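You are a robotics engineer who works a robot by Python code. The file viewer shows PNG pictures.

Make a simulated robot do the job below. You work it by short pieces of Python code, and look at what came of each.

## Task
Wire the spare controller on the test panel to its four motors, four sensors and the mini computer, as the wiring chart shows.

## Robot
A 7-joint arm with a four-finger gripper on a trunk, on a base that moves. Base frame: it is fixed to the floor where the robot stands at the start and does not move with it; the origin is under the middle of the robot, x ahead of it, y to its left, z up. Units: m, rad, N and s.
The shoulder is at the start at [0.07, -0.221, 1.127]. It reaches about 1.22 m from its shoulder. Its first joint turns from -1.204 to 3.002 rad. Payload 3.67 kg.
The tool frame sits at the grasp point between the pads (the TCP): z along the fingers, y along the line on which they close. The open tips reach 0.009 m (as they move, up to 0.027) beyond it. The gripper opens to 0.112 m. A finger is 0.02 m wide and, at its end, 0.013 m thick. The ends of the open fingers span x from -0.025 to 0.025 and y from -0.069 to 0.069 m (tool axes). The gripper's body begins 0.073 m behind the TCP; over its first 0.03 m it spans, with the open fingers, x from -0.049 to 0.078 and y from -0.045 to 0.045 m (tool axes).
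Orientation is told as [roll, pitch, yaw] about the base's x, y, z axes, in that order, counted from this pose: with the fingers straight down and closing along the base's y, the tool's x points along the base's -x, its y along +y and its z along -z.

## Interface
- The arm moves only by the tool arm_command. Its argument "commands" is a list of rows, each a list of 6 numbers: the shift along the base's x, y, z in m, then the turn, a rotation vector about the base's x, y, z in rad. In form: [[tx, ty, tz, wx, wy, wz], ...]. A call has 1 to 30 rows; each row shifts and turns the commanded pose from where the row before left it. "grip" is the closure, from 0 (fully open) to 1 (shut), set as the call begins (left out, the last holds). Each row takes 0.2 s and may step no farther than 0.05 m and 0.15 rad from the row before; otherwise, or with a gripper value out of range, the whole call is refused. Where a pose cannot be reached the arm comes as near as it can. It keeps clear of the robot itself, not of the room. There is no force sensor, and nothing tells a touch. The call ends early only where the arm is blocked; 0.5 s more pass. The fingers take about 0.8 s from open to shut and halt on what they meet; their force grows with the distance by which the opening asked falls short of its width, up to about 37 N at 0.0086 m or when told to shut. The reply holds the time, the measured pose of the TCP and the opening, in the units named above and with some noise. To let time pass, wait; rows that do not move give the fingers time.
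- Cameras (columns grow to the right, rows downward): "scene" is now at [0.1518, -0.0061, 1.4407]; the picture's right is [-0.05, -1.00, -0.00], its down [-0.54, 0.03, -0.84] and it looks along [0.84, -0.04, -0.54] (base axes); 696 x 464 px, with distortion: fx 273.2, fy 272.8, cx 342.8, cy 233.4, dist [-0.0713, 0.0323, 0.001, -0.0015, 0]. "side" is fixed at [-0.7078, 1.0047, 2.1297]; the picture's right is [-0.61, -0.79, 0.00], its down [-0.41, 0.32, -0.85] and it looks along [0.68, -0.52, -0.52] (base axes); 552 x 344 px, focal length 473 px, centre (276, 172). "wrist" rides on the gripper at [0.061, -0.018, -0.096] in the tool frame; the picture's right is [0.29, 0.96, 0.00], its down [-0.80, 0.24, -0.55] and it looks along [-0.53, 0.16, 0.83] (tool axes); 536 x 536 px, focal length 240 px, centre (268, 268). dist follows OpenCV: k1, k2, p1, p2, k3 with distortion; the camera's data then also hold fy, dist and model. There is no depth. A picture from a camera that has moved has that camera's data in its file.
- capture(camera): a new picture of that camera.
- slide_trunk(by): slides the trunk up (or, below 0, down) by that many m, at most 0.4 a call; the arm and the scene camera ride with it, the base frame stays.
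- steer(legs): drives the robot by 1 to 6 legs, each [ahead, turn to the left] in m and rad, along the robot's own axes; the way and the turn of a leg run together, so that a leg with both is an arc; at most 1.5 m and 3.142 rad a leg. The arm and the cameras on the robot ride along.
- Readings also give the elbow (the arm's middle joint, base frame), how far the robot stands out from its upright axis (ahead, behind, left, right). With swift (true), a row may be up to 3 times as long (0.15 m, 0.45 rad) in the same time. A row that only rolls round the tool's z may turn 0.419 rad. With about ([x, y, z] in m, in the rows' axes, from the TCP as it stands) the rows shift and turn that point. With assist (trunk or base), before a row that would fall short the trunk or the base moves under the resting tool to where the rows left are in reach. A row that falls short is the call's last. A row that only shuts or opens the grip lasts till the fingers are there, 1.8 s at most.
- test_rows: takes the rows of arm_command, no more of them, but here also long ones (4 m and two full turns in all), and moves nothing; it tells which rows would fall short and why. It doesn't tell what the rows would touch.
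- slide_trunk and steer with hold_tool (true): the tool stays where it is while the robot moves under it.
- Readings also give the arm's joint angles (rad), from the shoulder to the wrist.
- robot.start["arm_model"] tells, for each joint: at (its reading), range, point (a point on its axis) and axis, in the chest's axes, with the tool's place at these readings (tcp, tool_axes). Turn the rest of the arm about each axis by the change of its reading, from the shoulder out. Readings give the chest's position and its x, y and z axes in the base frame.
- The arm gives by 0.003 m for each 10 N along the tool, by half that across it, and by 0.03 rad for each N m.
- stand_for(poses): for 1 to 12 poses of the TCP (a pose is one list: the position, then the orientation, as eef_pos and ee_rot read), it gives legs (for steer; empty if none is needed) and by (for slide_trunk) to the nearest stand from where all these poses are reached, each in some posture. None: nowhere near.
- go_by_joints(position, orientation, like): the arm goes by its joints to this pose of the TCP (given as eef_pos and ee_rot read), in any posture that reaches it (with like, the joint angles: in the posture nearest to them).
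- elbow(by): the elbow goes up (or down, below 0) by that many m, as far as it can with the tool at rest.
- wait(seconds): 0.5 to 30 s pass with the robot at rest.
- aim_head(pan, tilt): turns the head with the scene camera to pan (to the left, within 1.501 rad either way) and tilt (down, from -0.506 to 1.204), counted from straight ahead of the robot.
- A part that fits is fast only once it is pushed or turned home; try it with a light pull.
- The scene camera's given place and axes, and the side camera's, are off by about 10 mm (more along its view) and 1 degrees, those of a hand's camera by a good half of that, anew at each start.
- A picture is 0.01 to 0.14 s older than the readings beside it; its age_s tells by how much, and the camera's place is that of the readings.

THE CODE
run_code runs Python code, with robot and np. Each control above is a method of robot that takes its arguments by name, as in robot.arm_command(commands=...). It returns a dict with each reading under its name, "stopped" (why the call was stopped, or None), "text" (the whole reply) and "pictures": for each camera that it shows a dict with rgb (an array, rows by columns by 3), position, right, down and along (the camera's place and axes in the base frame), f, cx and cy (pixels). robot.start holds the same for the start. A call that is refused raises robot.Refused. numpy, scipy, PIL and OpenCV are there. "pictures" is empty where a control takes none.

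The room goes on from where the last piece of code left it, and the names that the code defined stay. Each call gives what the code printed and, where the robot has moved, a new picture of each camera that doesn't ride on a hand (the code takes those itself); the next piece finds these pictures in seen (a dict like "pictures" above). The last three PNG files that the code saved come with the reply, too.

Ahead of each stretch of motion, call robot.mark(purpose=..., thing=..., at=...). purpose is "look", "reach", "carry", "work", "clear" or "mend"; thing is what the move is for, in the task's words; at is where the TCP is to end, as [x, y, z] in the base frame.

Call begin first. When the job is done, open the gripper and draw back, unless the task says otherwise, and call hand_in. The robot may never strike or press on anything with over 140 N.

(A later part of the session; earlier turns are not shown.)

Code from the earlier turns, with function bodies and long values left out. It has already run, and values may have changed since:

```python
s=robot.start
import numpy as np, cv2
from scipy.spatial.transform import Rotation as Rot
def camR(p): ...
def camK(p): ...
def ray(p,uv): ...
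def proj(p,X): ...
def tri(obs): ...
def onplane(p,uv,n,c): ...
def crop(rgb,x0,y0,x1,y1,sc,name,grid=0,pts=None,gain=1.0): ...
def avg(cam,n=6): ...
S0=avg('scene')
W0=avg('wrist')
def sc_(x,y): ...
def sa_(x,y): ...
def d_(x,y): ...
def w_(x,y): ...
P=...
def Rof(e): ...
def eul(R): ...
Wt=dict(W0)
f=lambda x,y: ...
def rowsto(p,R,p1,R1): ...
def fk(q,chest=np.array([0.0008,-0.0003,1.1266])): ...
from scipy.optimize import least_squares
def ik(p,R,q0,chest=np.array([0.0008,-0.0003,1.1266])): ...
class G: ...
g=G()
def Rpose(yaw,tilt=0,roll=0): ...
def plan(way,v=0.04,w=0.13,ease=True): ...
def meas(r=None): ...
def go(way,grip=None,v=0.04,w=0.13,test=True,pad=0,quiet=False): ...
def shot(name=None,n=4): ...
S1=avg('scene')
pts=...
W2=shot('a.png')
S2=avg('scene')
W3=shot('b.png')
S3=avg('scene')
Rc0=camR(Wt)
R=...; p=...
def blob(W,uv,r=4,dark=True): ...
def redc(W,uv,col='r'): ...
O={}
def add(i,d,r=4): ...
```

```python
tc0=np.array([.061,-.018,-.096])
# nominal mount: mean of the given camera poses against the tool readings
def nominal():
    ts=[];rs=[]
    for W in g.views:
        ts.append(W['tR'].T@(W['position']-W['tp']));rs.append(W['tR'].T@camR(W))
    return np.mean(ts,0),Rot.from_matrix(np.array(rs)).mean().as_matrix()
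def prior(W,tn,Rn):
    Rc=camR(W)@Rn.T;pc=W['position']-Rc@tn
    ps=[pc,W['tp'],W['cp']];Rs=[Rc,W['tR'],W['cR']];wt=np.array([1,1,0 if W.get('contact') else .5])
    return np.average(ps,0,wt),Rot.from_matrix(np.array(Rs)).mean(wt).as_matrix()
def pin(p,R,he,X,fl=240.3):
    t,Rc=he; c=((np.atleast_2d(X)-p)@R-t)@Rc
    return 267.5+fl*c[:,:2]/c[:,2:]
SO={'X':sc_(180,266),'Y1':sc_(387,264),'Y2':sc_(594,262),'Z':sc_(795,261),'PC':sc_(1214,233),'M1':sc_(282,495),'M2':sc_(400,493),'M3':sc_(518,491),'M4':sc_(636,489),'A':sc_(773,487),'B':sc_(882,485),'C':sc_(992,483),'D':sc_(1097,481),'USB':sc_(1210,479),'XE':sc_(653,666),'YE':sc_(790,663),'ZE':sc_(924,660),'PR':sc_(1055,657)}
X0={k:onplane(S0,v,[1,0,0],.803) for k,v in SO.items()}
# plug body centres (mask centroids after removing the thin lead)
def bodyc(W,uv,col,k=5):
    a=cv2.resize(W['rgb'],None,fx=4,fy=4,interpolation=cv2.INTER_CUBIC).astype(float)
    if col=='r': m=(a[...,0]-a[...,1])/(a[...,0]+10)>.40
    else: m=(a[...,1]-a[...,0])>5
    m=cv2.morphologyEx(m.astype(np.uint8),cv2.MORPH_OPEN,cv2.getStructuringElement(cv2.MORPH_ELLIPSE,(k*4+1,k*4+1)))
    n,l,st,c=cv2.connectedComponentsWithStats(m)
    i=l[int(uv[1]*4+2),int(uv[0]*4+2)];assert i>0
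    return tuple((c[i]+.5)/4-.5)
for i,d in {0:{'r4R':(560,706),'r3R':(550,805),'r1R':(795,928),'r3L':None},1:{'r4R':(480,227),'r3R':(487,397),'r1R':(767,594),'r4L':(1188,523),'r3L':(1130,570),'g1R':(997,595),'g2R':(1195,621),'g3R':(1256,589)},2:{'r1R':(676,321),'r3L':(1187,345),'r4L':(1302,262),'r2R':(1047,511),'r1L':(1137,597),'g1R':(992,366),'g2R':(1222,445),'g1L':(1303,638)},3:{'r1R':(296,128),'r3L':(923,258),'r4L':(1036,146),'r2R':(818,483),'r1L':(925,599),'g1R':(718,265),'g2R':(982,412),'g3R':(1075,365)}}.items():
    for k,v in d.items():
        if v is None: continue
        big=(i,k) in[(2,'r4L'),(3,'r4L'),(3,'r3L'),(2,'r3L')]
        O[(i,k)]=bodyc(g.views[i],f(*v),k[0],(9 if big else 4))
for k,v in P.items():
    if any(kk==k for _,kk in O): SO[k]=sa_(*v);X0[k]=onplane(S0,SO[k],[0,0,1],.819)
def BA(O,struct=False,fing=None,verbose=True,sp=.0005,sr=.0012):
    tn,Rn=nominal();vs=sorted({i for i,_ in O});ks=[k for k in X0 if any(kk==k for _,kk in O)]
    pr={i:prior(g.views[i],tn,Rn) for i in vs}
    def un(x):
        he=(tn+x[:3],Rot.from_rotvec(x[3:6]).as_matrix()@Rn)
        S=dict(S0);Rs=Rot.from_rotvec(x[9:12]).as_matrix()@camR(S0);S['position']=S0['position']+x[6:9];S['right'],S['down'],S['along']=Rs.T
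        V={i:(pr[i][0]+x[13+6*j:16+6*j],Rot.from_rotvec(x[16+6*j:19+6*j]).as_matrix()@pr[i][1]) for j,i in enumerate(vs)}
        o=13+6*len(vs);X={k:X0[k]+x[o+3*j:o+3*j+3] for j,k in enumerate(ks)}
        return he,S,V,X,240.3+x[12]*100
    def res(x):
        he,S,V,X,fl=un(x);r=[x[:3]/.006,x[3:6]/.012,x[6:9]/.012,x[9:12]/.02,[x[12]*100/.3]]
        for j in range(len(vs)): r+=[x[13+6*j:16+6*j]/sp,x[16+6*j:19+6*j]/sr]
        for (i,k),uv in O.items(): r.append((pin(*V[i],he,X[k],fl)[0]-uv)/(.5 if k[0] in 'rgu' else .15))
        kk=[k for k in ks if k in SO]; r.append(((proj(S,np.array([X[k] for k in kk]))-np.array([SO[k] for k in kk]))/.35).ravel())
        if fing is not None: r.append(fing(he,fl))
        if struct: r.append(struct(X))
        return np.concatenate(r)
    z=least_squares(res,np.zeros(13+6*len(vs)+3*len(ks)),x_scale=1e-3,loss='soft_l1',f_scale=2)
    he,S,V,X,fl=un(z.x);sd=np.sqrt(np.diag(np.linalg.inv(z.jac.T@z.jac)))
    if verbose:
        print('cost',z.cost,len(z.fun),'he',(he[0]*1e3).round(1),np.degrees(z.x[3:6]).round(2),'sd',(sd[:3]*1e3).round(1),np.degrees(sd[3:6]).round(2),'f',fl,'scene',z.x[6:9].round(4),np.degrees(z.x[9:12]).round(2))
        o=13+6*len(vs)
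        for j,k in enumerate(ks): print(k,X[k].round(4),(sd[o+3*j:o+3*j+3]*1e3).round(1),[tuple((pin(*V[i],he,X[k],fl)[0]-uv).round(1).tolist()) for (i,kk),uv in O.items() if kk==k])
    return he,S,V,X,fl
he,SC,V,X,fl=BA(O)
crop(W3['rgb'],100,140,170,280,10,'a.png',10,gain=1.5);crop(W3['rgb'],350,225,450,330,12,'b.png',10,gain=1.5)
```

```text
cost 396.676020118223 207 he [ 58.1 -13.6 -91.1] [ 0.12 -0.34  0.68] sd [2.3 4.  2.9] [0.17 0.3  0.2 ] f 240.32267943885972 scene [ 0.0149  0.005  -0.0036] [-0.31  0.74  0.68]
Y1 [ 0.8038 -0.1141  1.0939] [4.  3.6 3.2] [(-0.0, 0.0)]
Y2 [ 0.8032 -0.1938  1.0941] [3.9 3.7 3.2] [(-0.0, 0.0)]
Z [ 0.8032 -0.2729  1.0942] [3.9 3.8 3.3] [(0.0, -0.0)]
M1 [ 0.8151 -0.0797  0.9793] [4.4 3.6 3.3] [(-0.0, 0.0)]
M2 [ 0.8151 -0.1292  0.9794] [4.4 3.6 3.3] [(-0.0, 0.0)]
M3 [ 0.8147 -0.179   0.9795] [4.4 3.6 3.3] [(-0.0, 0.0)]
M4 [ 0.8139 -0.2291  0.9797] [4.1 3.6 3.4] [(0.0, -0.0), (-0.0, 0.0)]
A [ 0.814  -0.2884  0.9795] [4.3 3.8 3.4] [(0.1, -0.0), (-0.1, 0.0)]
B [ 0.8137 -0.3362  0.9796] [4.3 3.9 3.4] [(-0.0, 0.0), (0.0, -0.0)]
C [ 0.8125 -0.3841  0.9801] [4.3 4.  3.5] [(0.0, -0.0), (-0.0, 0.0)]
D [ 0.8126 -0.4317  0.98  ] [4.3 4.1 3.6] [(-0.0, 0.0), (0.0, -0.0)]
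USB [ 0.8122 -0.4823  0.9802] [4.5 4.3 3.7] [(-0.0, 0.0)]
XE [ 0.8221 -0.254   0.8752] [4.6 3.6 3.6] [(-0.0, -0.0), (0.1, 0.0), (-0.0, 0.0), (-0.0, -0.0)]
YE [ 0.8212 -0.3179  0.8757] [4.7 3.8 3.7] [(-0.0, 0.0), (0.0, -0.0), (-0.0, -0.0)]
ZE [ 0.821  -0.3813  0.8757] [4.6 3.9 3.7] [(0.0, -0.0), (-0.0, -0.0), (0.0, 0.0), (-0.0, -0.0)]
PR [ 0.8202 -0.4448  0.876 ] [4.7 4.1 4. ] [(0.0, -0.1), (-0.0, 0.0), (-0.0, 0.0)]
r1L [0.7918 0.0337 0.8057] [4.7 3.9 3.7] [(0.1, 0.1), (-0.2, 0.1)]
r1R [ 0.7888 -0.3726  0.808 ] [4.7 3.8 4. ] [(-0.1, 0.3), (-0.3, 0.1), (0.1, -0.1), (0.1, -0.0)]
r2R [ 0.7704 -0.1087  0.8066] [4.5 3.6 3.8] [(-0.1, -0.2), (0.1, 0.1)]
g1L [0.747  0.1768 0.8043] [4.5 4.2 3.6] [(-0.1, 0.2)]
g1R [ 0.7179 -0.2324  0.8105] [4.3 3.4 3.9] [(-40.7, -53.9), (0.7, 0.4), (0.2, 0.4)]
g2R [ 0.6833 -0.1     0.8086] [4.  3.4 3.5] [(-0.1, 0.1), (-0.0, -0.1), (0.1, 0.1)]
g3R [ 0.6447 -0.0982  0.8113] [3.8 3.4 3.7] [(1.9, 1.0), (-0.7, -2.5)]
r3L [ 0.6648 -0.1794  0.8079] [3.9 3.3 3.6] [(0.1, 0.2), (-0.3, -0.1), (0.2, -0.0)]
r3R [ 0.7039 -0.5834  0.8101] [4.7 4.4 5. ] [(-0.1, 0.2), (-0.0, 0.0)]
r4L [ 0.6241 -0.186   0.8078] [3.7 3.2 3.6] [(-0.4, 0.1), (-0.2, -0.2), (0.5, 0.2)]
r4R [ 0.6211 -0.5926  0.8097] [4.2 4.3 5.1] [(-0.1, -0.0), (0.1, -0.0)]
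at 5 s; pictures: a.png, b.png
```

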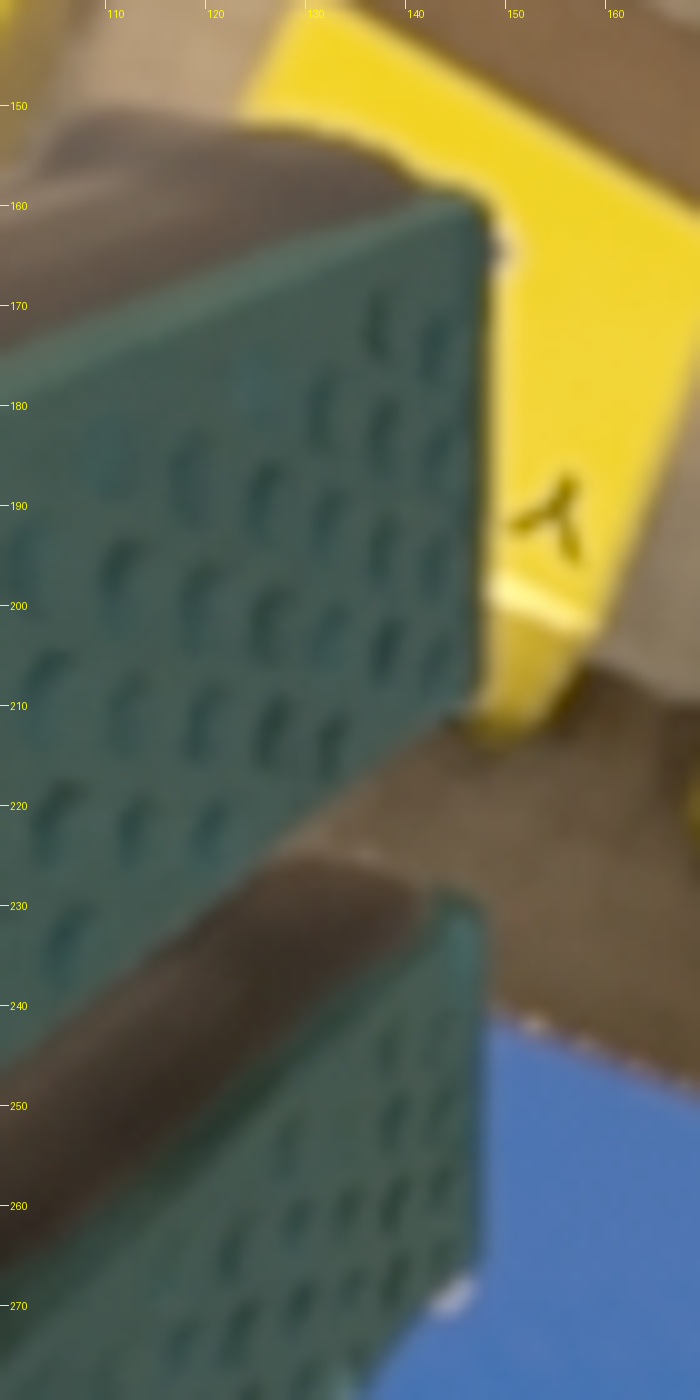

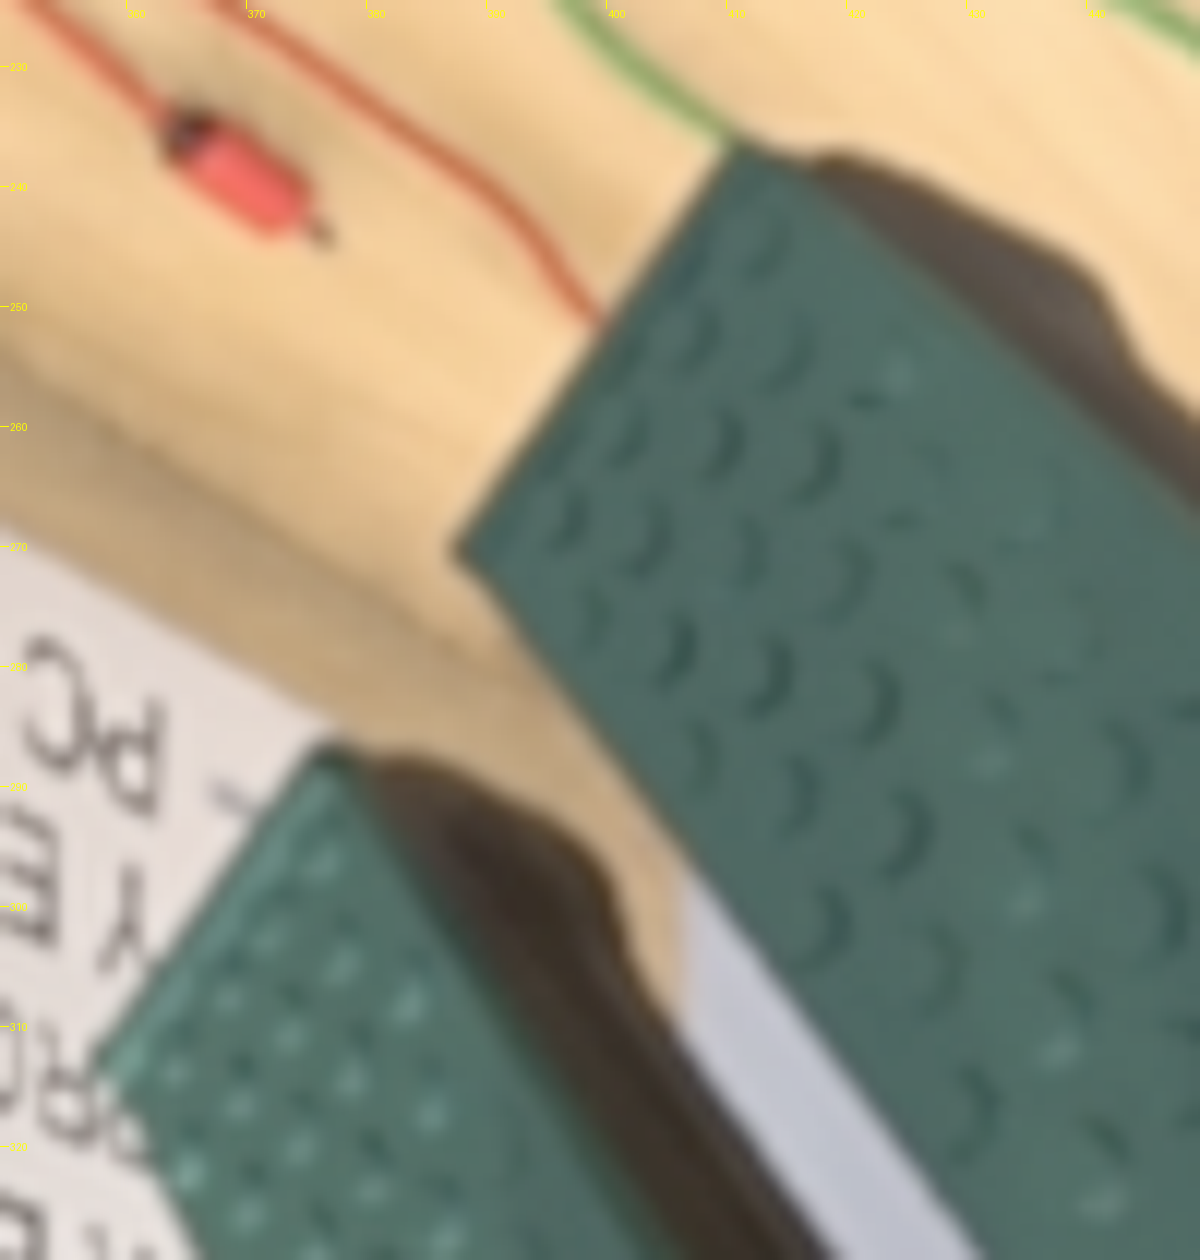

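```python
O.pop((1,'g1R'));O.pop((1,'g3R'))
FP=np.array([(.025,-.056,.009),(.005,-.056,.009),(-.005,-.056,.009),(-.025,-.056,.009),(.025,.056,.009),(.005,.056,.009),(-.005,.056,.009),(-.025,.056,.009)])
FU=np.array([(148.7,159),(148.3,209.5),(147.8,229),(147.2,266),(411.5,236),(387.2,270.3),(376.5,286),(357.3,313.7)])
I3=np.eye(3);Z3=np.zeros(3)
def fing(he,fl): return ((pin(Z3,I3,he,FP,fl)-FU)/1.0).ravel()
he,SC,V,X,fl=BA(O,fing=fing)
print((pin(Z3,I3,he,FP,fl)-FU).round(1))
def camof(p,R,he):
    Rc=R@he[1];return {'position':p+R@he[0],'right':Rc[:,0],'down':Rc[:,1],'along':Rc[:,2],'f':240.3,'cx':267.5,'cy':267.5}
CT=camof(Z3,I3,he)
for u,q in zip(FU,FP): print(onplane(CT,u,[0,1,0],q[1]).round(4))
# outline of the gripper in the scene pictures
def boxpts(x0,x1,y0,y1,z0,z1): return [(x,y,z) for x in(x0,x1) for y in(y0,y1) for z in(z0,z1)]
def ring(r,z): return [(r*np.cos(a),r*np.sin(a),z) for a in np.arange(0,6.28,.2)]
for nm,S,i,bx in(('a.png',S1,1,(520,180,696,320,9)),('b.png',S3,3,(400,190,560,310,9))):
    p,R=V[i]
    pts=[p+R@np.array(x) for x in list(FP)+[(-.049,.015,-.1),(-.049,.015,-.13),(.03,.04,-.073),(-.03,.04,-.073),(.03,.04,-.125),(-.03,.04,-.125),tuple(he[0]),(0,0,-.2215)]+ring(.04,-.15)]
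    crop(S['rgb'],*bx,nm,10,proj(SC,pts),gain=1.7)
```

```text
cost 16.489668108863818 219 he [ 53.8 -18.3 -86.7] [-0.08 -0.95  0.59] sd [0.4 0.4 0.4] [0.13 0.18 0.1 ] f 240.2319567276632 scene [ 0.012   0.0045 -0.0021] [-0.03  0.18  0.85]
Y1 [ 0.8125 -0.1125  1.0967] [1.4 1.5 0.9] [(-0.0, 0.0)]
Y2 [ 0.8122 -0.1931  1.0965] [1.4 1.3 0.8] [(-0.0, 0.0)]
Z [ 0.8124 -0.2733  1.0963] [1.6 1.1 0.8] [(0.0, -0.0)]
M1 [ 0.8251 -0.0771  0.9813] [1.6 1.6 1. ] [(-0.0, 0.0)]
M2 [ 0.8253 -0.1272  0.981 ] [1.6 1.4 0.9] [(0.0, -0.0)]
M3 [ 0.8251 -0.1777  0.9808] [1.8 1.2 0.9] [(0.0, -0.0)]
M4 [ 0.824  -0.2286  0.9808] [1.2 0.8 0.8] [(-0.0, 0.0), (0.0, -0.0)]
A [ 0.8246 -0.2884  0.9802] [1.5 1.  0.9] [(0.1, 0.0), (-0.1, -0.0)]
B [ 0.8244 -0.3368  0.9801] [1.6 0.8 0.9] [(-0.0, 0.0), (0.0, -0.0)]
C [ 0.8231 -0.3854  0.9805] [1.6 0.7 0.9] [(-0.0, -0.0), (-0.0, 0.0)]
D [ 0.8234 -0.4336  0.9802] [1.5 0.6 0.9] [(-0.1, 0.0), (0.0, -0.0)]
USB [ 0.8232 -0.4848  0.9801] [2.  0.6 1.1] [(-0.0, 0.0)]
XE [ 0.8339 -0.253   0.8747] [1.3 0.9 1. ] [(0.0, 0.0), (0.1, 0.0), (-0.0, 0.0), (-0.0, -0.0)]
YE [ 0.8331 -0.3177  0.8749] [1.5 0.9 1.1] [(-0.0, 0.1), (0.0, -0.0), (-0.0, -0.0)]
ZE [ 0.8331 -0.382   0.8746] [1.1 0.7 0.9] [(0.0, -0.0), (-0.0, -0.1), (0.0, 0.0), (-0.0, 0.0)]
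PR [ 0.8324 -0.4464  0.8748] [1.3 0.7 1.1] [(0.0, -0.0), (-0.0, 0.0), (0.0, 0.0)]
r1L [0.8028 0.0387 0.8056] [1.8 2.1 1.7] [(0.1, 0.2), (-0.3, -0.0)]
r1R [ 0.8012 -0.373   0.8058] [1.4 0.8 1.3] [(-0.1, 0.3), (-0.3, 0.0), (0.2, -0.1), (0.1, 0.0)]
r2R [ 0.7816 -0.1057  0.8055] [1.6 1.6 1.6] [(-0.0, -0.1), (0.0, 0.0)]
g1L [0.7571 0.1833 0.8042] [1.9 2.6 1.9] [(-0.1, 0.2)]
g1R [ 0.7301 -0.2307  0.8061] [1.3 1.  1.5] [(0.0, -0.1), (-0.1, 0.2)]
g2R [ 0.6934 -0.0971  0.8066] [1.2 1.5 1.4] [(0.1, 0.2), (-0.1, -0.0), (-0.1, -0.0)]
g3R [ 0.6535 -0.0956  0.8127] [1.2 1.6 1.7] [(0.1, -0.4)]
r3L [ 0.6749 -0.1776  0.8053] [1.1 1.2 1.4] [(0.2, 0.2), (-0.3, -0.1), (0.1, -0.1)]
r3R [ 0.7158 -0.5868  0.806 ] [2.  0.9 2. ] [(-0.2, 0.3), (0.1, -0.1)]
r4L [ 0.6337 -0.1845  0.8048] [1.  1.1 1.3] [(-0.2, 0.1), (-0.2, -0.2), (0.3, 0.2)]
r4R [ 0.632  -0.5963  0.8046] [1.6 0.8 2.1] [(-0.2, 0.1), (0.2, -0.1)]
[[-0.1 -0.1]
 [-0.1 -0.6]
 [ 0.2  1. ]
 [ 0.5  0.3]
 [ 0.2 -0.7]
 [-0.4  0.5]
 [-0.4  0.2]
 [-0.1 -0.5]]
[ 0.0249 -0.056   0.0091]
[ 0.0047 -0.056   0.0091]
[-0.0044 -0.056   0.0088]
[-0.0244 -0.056   0.0085]
[0.0247 0.056  0.0089]
[0.0053 0.056  0.009 ]
[-0.0047  0.056   0.0088]
[-0.0251  0.056   0.0087]
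at 5 s; pictures: a.png, b.png
```

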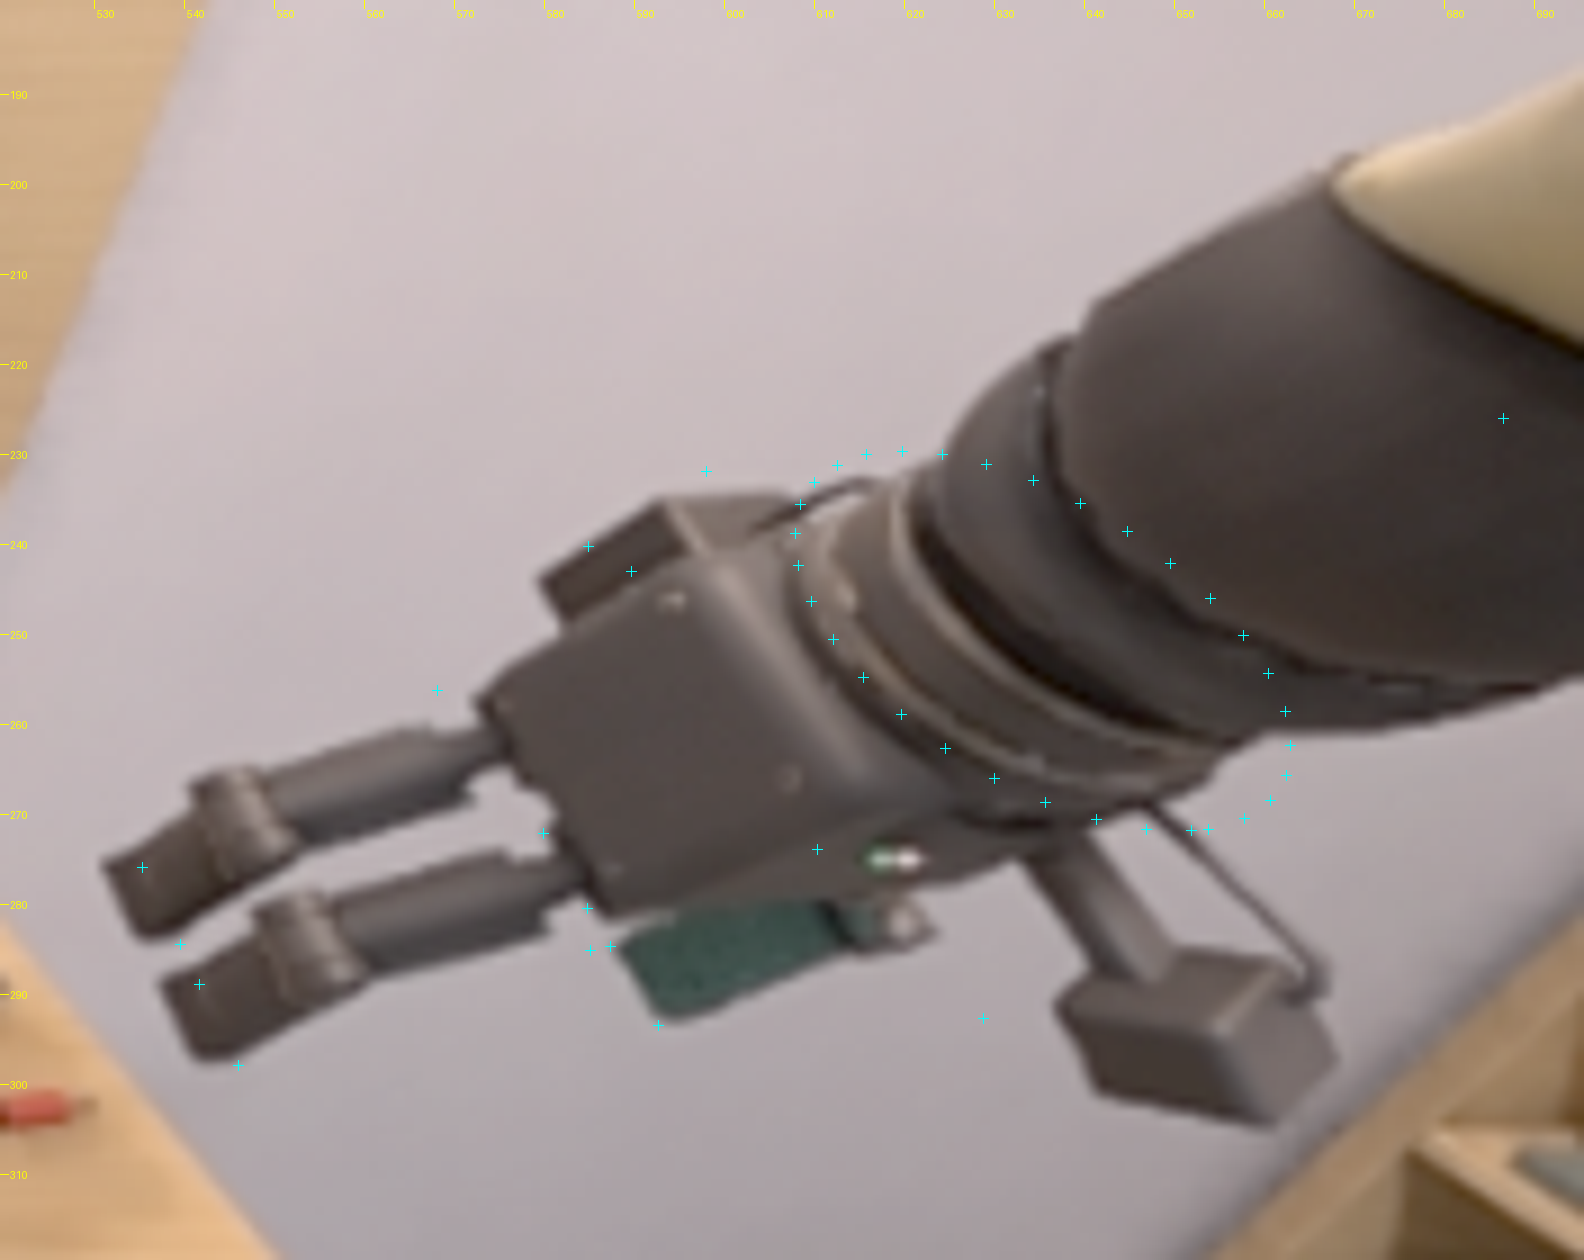

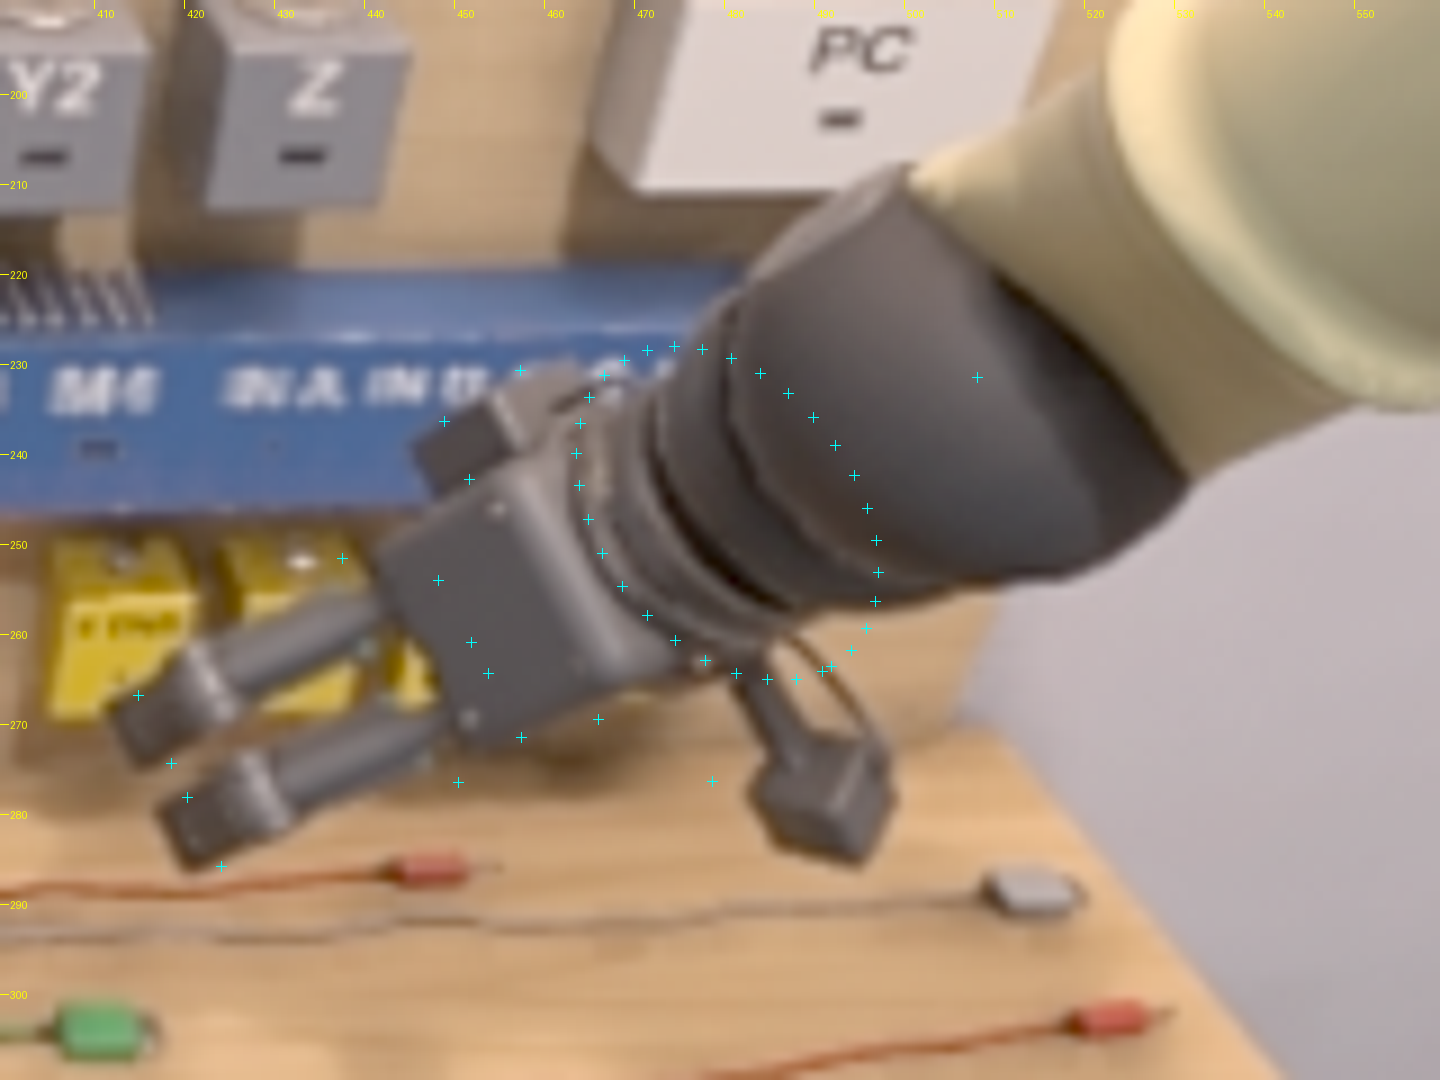

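```python
from scipy.spatial import ConvexHull
def cyl(r,x0,x1,n=20): return np.array([(x,r*np.cos(a),r*np.sin(a)) for x in(x0,x1) for a in np.arange(n)*2*np.pi/n])
def box(x0,x1,w,h): return np.array(boxpts(x0,x1,-w/2,w/2,-h/2,h/2))
def sdist(uv,px):
    eq=ConvexHull(uv).equations; return (px@eq[:,:2].T+eq[:,2]).max(1)
def cover(uv,px,s=.75): 
    from scipy.special import erf
    return .5-.5*erf(sdist(uv,px)/(s*1.414))
def chroma(rgb,col):
    a=rgb.astype(float)+4
    if col=='r': return np.clip(((a[...,0]-a[...,1])/(a[...,0]+a[...,1])-.13)/(.42-.13),0,1)
    if col=='g': return np.clip(((a[...,1]-a[...,0])/(a[...,0]+a[...,1])+.08)/(.36+.08),0,1)
    return np.clip((.2-(a[...,0]-a[...,2])/(a[...,0]+a[...,2]))/(.17),0,1)
def Rz(a): return Rot.from_euler('z',a).as_matrix()
def region(uv,m=3):
    lo_=np.floor(uv.min(0)-m-1).astype(int).clip(0,535);hi_=np.ceil(uv.max(0)+m+1).astype(int).clip(0,535)
    yy,xx=np.mgrid[lo_[1]:hi_[1]+1,lo_[0]:hi_[0]+1];px=np.c_[xx.ravel(),yy.ravel()]
    return px[sdist(uv,px)<m]
def fitdims(k,col,c,yaw,dims,vs):
    shape=(lambda d:cyl(d[1]/2,-d[0]/2,d[0]/2)) if col=='r' else (lambda d:box(-d[0]/2,d[0]/2,d[1],d[2]))
    x=np.r_[c,yaw,dims]
    for it in range(2):
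        P_=lambda x:shape(x[4:])@Rz(x[3]).T+x[:3]
        reg={i:region(pin(*V[i],he,P_(x))) for i in vs};ob={i:chroma(g.views[i]['rgb'],col)[reg[i][:,1],reg[i][:,0]] for i in vs}
        z=least_squares(lambda x:np.concatenate([cover(pin(*V[i],he,P_(x)),reg[i])-ob[i] for i in vs]),x,x_scale=np.r_[[1e-3]*3,.05,[1e-3]*len(dims)],diff_step=None,loss='soft_l1',f_scale=.2);x=z.x
    print(k,x[:3].round(4),np.degrees(x[3]).round(1),(x[4:]*1e3).round(2),np.sqrt(np.mean(z.fun**2)).round(3));return x
fits={}
fits['r3L']=fitdims('r3L','r',X['r3L'],1.65,[.026,.01],[1,2,3])
fits['r4L']=fitdims('r4L','r',X['r4L'],1.57,[.026,.01],[1,2,3])
fits['r1R']=fitdims('r1R','r',X['r1R'],-1.57,[.026,.01],[1,2,3])
fits['g1R']=fitdims('g1R','g',X['g1R'],-1.62,[.026,.02,.011],[2,3])
fits['g2R']=fitdims('g2R','g',X['g2R'],-1.57,[.026,.02,.011],[1,2,3])
c3=camof(*V[3],he);c2=camof(*V[2],he)
a3=lambda x,y:(260+x/6-.5,70+y/6-.5)
print('pin tip r1R',onplane(c3,f(215,69),[0,0,1],.8052),'shoulder',onplane(c3,f(260,101),[0,0,1],.8052),'relief end',onplane(c3,f(356,176),[0,0,1],.8052))
b2=lambda x,y:(160+x/7-.5,130+y/7-.5)
for q in[(130,57),(385,187),(32,310),(316,432)]: print('PROBE corner',onplane(c2,b2(*q),[1,0,0],.8326).round(4))
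for q in[(813,776),(803,898),(372,602),(275,778)]: print('ctrl',onplane(c3,f(*q),[1,0,0],.825).round(4))
for q in[(700,907),(805,920),(492,863)]: print('top',onplane(c2,f(*q),[1,0,0],.8125).round(4))
for q in[(80,30),(45,40),(80,190),(48,200)]: pass
for q in[(255,215),(385,257),(365,300),(245,255)]: print('M4 hole',onplane(c3,(170+q[0]/9-.5,260+q[1]/9-.5),[1,0,0],.824).round(4))
for q in[(97,88),(42,150),(138,140),(80,200)]: print('g1R tip',onplane(c3,a3(*q),[0,0,1],.808).round(4))
for q in[(70,217),(150,140),(252,255),(177,322)]: print('g1R top',onplane(c3,a3(*q),[0,0,1],.811).round(4))
for q in[(105,555),(168,505),(255,568),(195,620)]: print('uL top',onplane(c3,a3(*q),[0,0,1],.809).round(4))
crop(W3['rgb'],75,15,155,85,16,'a.png',10)
crop(W3['rgb'],400,85,510,150,14,'b.png',10)
```

```text
r3L [ 0.6757 -0.1769  0.8039] 95.7 [22.68 11.47] 0.12
r4L [ 0.6341 -0.1838  0.8036] 90.0 [22.26 11.94] 0.162
r1R [ 0.8024 -0.3725  0.8046] -89.8 [25.25 11.52] 0.113
g1R [ 0.7308 -0.2302  0.8057] -93.8 [23.04 17.9   8.19] 0.125
g2R [ 0.6947 -0.0952  0.8052] -91.4 [21.4  18.13  6.61] 0.141
pin tip r1R [ 0.8017166  -0.39817381  0.8052    ] shoulder [ 0.80118714 -0.38480156  0.8052    ] relief end [ 0.80251205 -0.3526272   0.8052    ]
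PROBE corner [ 0.8326 -0.4685  0.8577]
PROBE corner [ 0.8326 -0.4247  0.8584]
PROBE corner [ 0.8326 -0.4688  0.9091]
PROBE corner [ 0.8326 -0.4238  0.9092]
ctrl [ 0.825  -0.0407  0.955 ]
ctrl [ 0.825  -0.0409  1.0234]
ctrl [ 0.825  -0.2923  0.9544]
ctrl [ 0.825  -0.2998  1.0228]
top [ 0.8125 -0.3032  1.0779]
top [ 0.8125 -0.2466  1.0762]
top [ 0.8125 -0.3933  1.0744]
M4 hole [ 0.824  -0.2363  0.9784]
M4 hole [ 0.824  -0.2201  0.9782]
M4 hole [ 0.824  -0.2211  0.9838]
M4 hole [ 0.824  -0.2361  0.9831]
g1R tip [ 0.7215 -0.2526  0.808 ]
g1R tip [ 0.7346 -0.2531  0.808 ]
g1R tip [ 0.7228 -0.2431  0.808 ]
g1R tip [ 0.7363 -0.2438  0.808 ]
g1R top [ 0.7377 -0.2441  0.811 ]
g1R top [ 0.7198 -0.2427  0.811 ]
g1R top [ 0.7214 -0.2188  0.811 ]
g1R top [ 0.7387 -0.2195  0.811 ]
uL top [ 0.7887 -0.1939  0.809 ]
uL top [ 0.7696 -0.1935  0.809 ]
uL top [ 0.7682 -0.1704  0.809 ]
uL top [ 0.7878 -0.1688  0.809 ]
at 5 s; pictures: a.png, b.png
```

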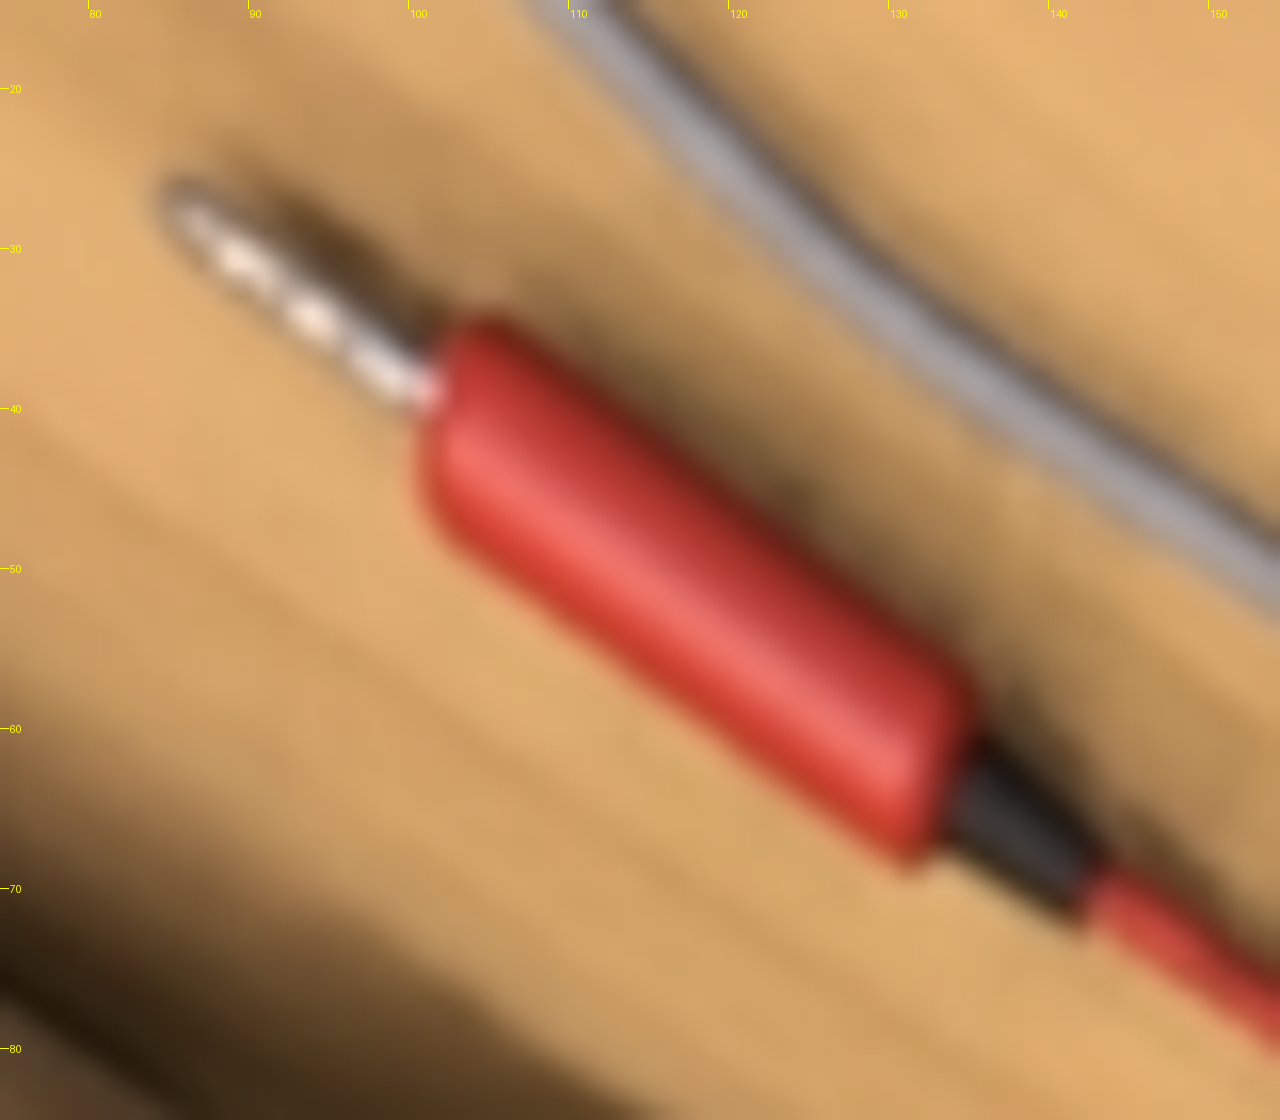

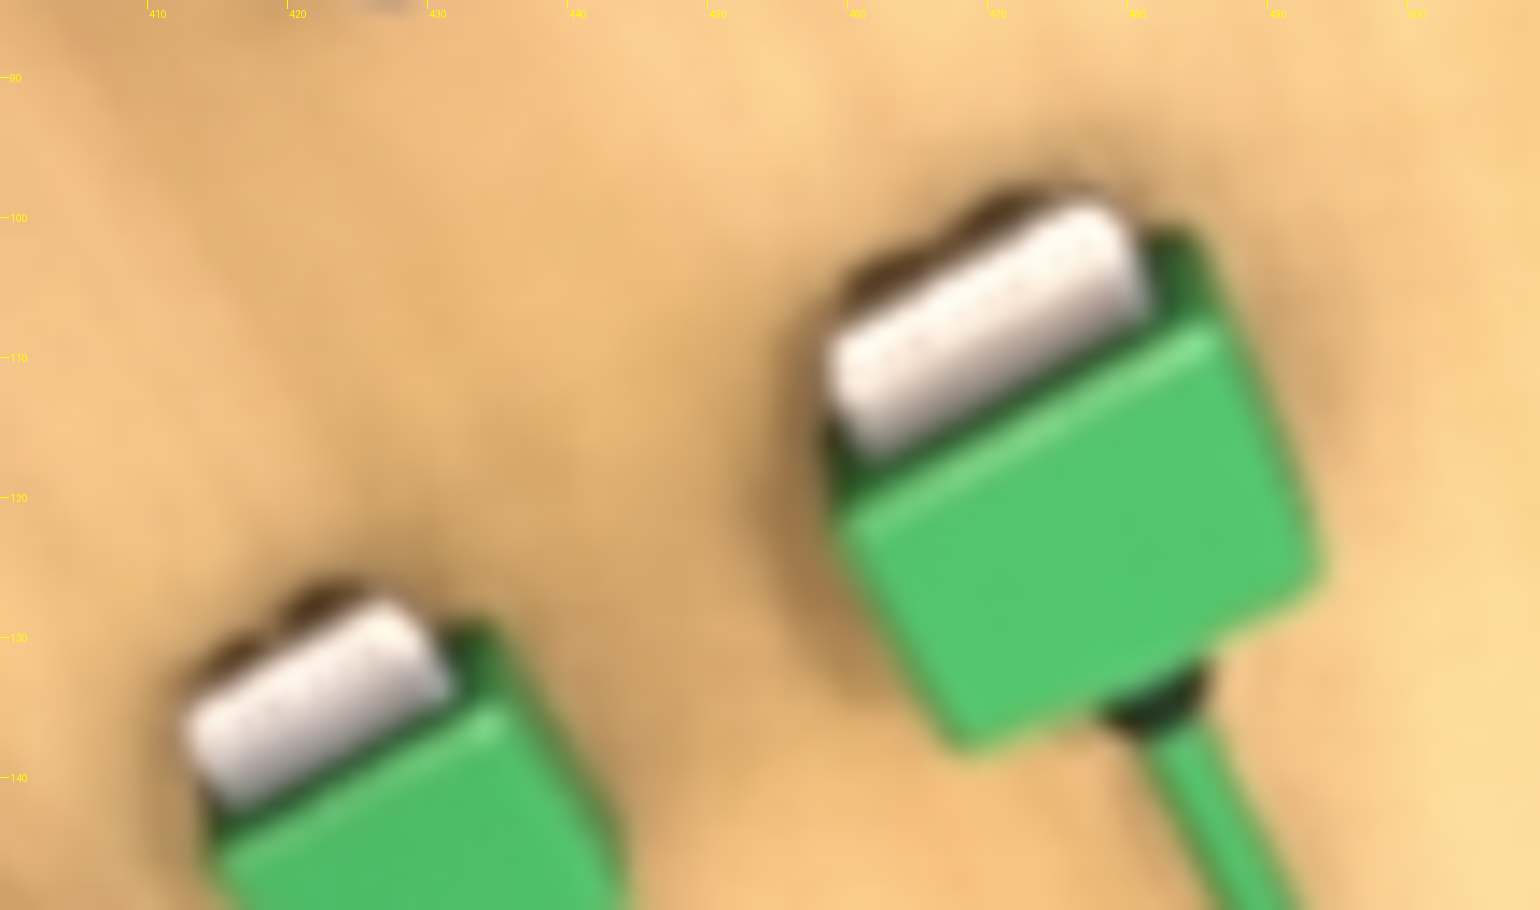

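```python
ZT=0.7995
TH=73.
def ztip(op): 
    L=.055;ym=.0153; return .027-(L-np.sqrt(L*L-(op/2-ym)**2))
ENV={'table':(.585,.885,-.64,.365,.70,ZT),'panel':(.868,.89,-.62,.345,.79,1.21),'ctrl':(.8235,.87,-.525,-.04,.954,1.024),'sens':(.8325,.87,-.469,-.23,.857,.91),'mot':(.812,.87,-.303,-.003,1.076,1.137),'pc':(.815,.87,-.51,-.392,1.073,1.145)}
def boxd(Pn,b):
    lo_=np.array(b[0::2]);hi_=np.array(b[1::2]);d=np.maximum(lo_-Pn,Pn-hi_)
    return np.linalg.norm(np.maximum(d,0),axis=1)+np.minimum(d.max(1),0)
def gridbox(x0,x1,y0,y1,z0,z1,st=.006):
    ax=[np.linspace(a,b,max(2,int(abs(b-a)/st)+1)) for a,b in((x0,x1),(y0,y1),(z0,z1))]
    Q=np.stack(np.meshgrid(*ax,indexing='ij'),-1);m=np.ones(Q.shape[:3],bool);m[1:-1,1:-1,1:-1]=False;return Q[m]
def hand(op):
    h=op/2;zt_=ztip(op);H={}
    H['finger']=np.vstack([gridbox(x0,x0+.02,sg*h,sg*(h+.013),zt_-.045,zt_,.004) for sg in(1,-1) for x0 in(-.025,.005)])
    H['knuckle']=np.vstack([gridbox(-.026,.026,sg*h,sg*(h+.024),zt_-.056,zt_-.036) for sg in(1,-1)]+[gridbox(-.025,.025,sg*.015,sg*max(.042,h+.02),-.073,zt_-.056) for sg in(1,-1)])
    H['palm']=gridbox(-.028,.028,-.045,.045,-.13,-.073)
    H['box']=gridbox(-.049,-.028,-.022,.022,-.124,-.086)
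    H['cam']=gridbox(.03,.085,-.04,.005,-.125,-.08)
    H['wrist']=np.array([q for r_,z in((.036,-.135),(.036,-.15),(.04,-.17),(.046,-.19),(.046,-.21),(.046,-.23),(.04,-.25),(.02,-.265)) for q in ring(r_,z)])
    return H
def clear(p,R,op,elbow=None):
    H={k:v@R.T+p for k,v in hand(op).items()};out=[]
    for k,Pn in H.items():
        for e,b in ENV.items(): out.append((boxd(Pn,b).min(),k,e))
    w=p+R@[0,0,-.2215];el=np.array(g.last['elbow']) if elbow is None else elbow
    d=(el-w)/np.linalg.norm(el-w);Pn=w+np.outer(np.arange(0,.3,.01),d)
    for e,b in ENV.items(): out.append((boxd(Pn,b).min()-.045,'forearm',e))
    return sorted(out)
def chk(way,op,v=.01,w=.04,n=4):
    rows=plan(way,v,w,False);p=g.p.copy();R=g.R.copy();best={}
    for i,r_ in enumerate(rows):
        p=p+r_[:3];R=Rot.from_rotvec(r_[3:]).as_matrix()@R
        for d,k,e in clear(p,R,op)[:6]:
            if d<best.get((k,e),(9,))[0]: best[(k,e)]=(d,round((i+1)/len(rows),2))
    o=sorted(best.items(),key=lambda x:x[1][0])[:n];print('clearance',[(k,round(v[0]*1e3,1),v[1]) for k,v in o]);return o[0][1][0]
PL={'r':dict(L=.024,w=.011,h=.011,tip=.014),'g':dict(L=.024,w=.018,h=.010,tip=.0095),'u':dict(L=.024,w=.018,h=.010,tip=.009)}
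def grasp_pose(c,yaw,col,back=.0165,gap=.0008,th=TH):
    R=Rpose(np.degrees(yaw),th);A=np.array([c[0],c[1],ZT+gap])+Rz(yaw)@[PL[col]['L']/2-back,0,0]
    return A-R@[-.025,0,ztip(PL[col]['w']+.012)],R
pg,Rg=grasp_pose(fits['r3L'][:3],fits['r3L'][3],'r')
print(pg,clear(pg,Rg,.024)[:4])
way=[(pg+[0,0,.03],Rg)]
chk(way,.06)
robot.mark(purpose='reach',thing='red sensor lead, left plug',at=pg.tolist())
r=go(way,grip=1-.040/.112)
W=shot('a.png');S4=avg('scene')
```

```text
[ 0.67939381 -0.2142448   0.78424799] [(np.float64(-0.049728161385028447), 'cam', 'table'), (np.float64(-0.04702469324553593), 'finger', 'table'), (np.float64(-0.03745561663148045), 'knuckle', 'table'), (np.float64(-0.020685407937234168), 'palm', 'table')]
clearance [(('cam', 'table'), np.float64(-43.1), 1.0), (('finger', 'table'), np.float64(-16.5), 1.0), (('knuckle', 'table'), np.float64(-6.9), 1.0), (('palm', 'table'), np.float64(9.3), 1.0)]
STOPPED stopped in row 12: the arm was blocked; the commanded pose is now the measured one t: 7.5
eef_pos: [0.6801, -0.2205, 0.8392]
ee_rot: [0.127, -1.19, 1.4]
opening: 0.0395
joint angles: [1.95, 1.005, 0.627, 1.831, 0.176, -0.757, -2.066]
elbow: [0.3579, -0.6509, 1.2097]
joints allow a turn about the tool's z of: [5.76, -1.396]
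trunk travel left (down, up): [-0.574, 0.266]
robot x, y, heading: [-0.0022, 0.0023, -0.001]
stands out: [0.743, 0.28, 0.3, 0.747]
chest position: [0.0013, -0.0021, 1.1271]
chest axes: [[1.0, 0.0001, -0.0004], [-0.0001, 1.0, 0.0008], [0.0004, -0.0008, 1.0]]
head pan, tilt: [-0.052, 0.574]
stopped in row 12: the arm was blocked; the commanded pose is now the measured one
Traceback (most recent call last):
  File "code14", line 46, in <module>
    r=go(way,grip=1-.040/.112)
  File "code7", line 36, in go
    print('STOPPED',r['stopped'],r['text']); g.p,g.R=meas(r); raise RuntimeError('stopped')
                                                              ^^^^^^^^^^^^^^^^^^^^^^^^^^^^^
RuntimeError: stopped
at 8 s; pictures: scene, side
```

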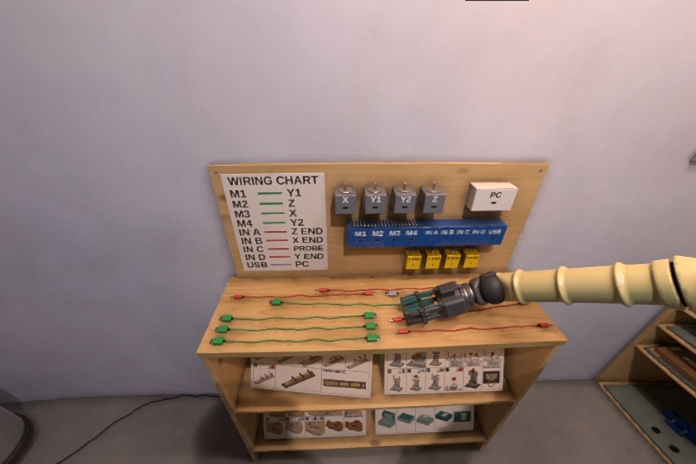

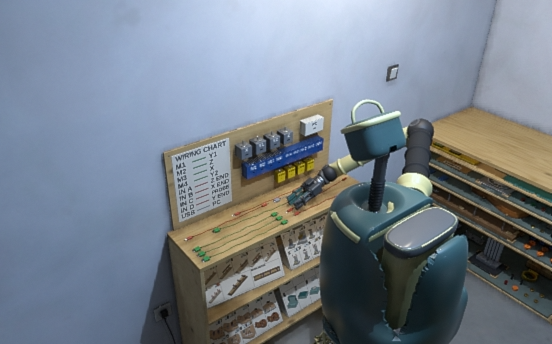

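```python
S4=avg('scene');W=shot('a.png');W['contact']=True
crop(S4['rgb'],360,265,570,350,7,'b.png',10,gain=1.2)
crop(S0['rgb'],360,265,570,350,7,'c.png',10,gain=1.2)
p,R=meas();print([(round(d*1e3,1),k,e) for d,k,e in clear(p,R,.04)[:4]]);print(p+R@he[0])
```

```text
view 4
[(np.float64(-11.6), 'cam', 'table'), (np.float64(5.1), 'finger', 'table'), (np.float64(16.9), 'knuckle', 'table'), (np.float64(38.5), 'palm', 'table')]
[ 0.69221249 -0.32170614  0.82037585]
at 8 s; pictures: a.png, b.png, c.png
```

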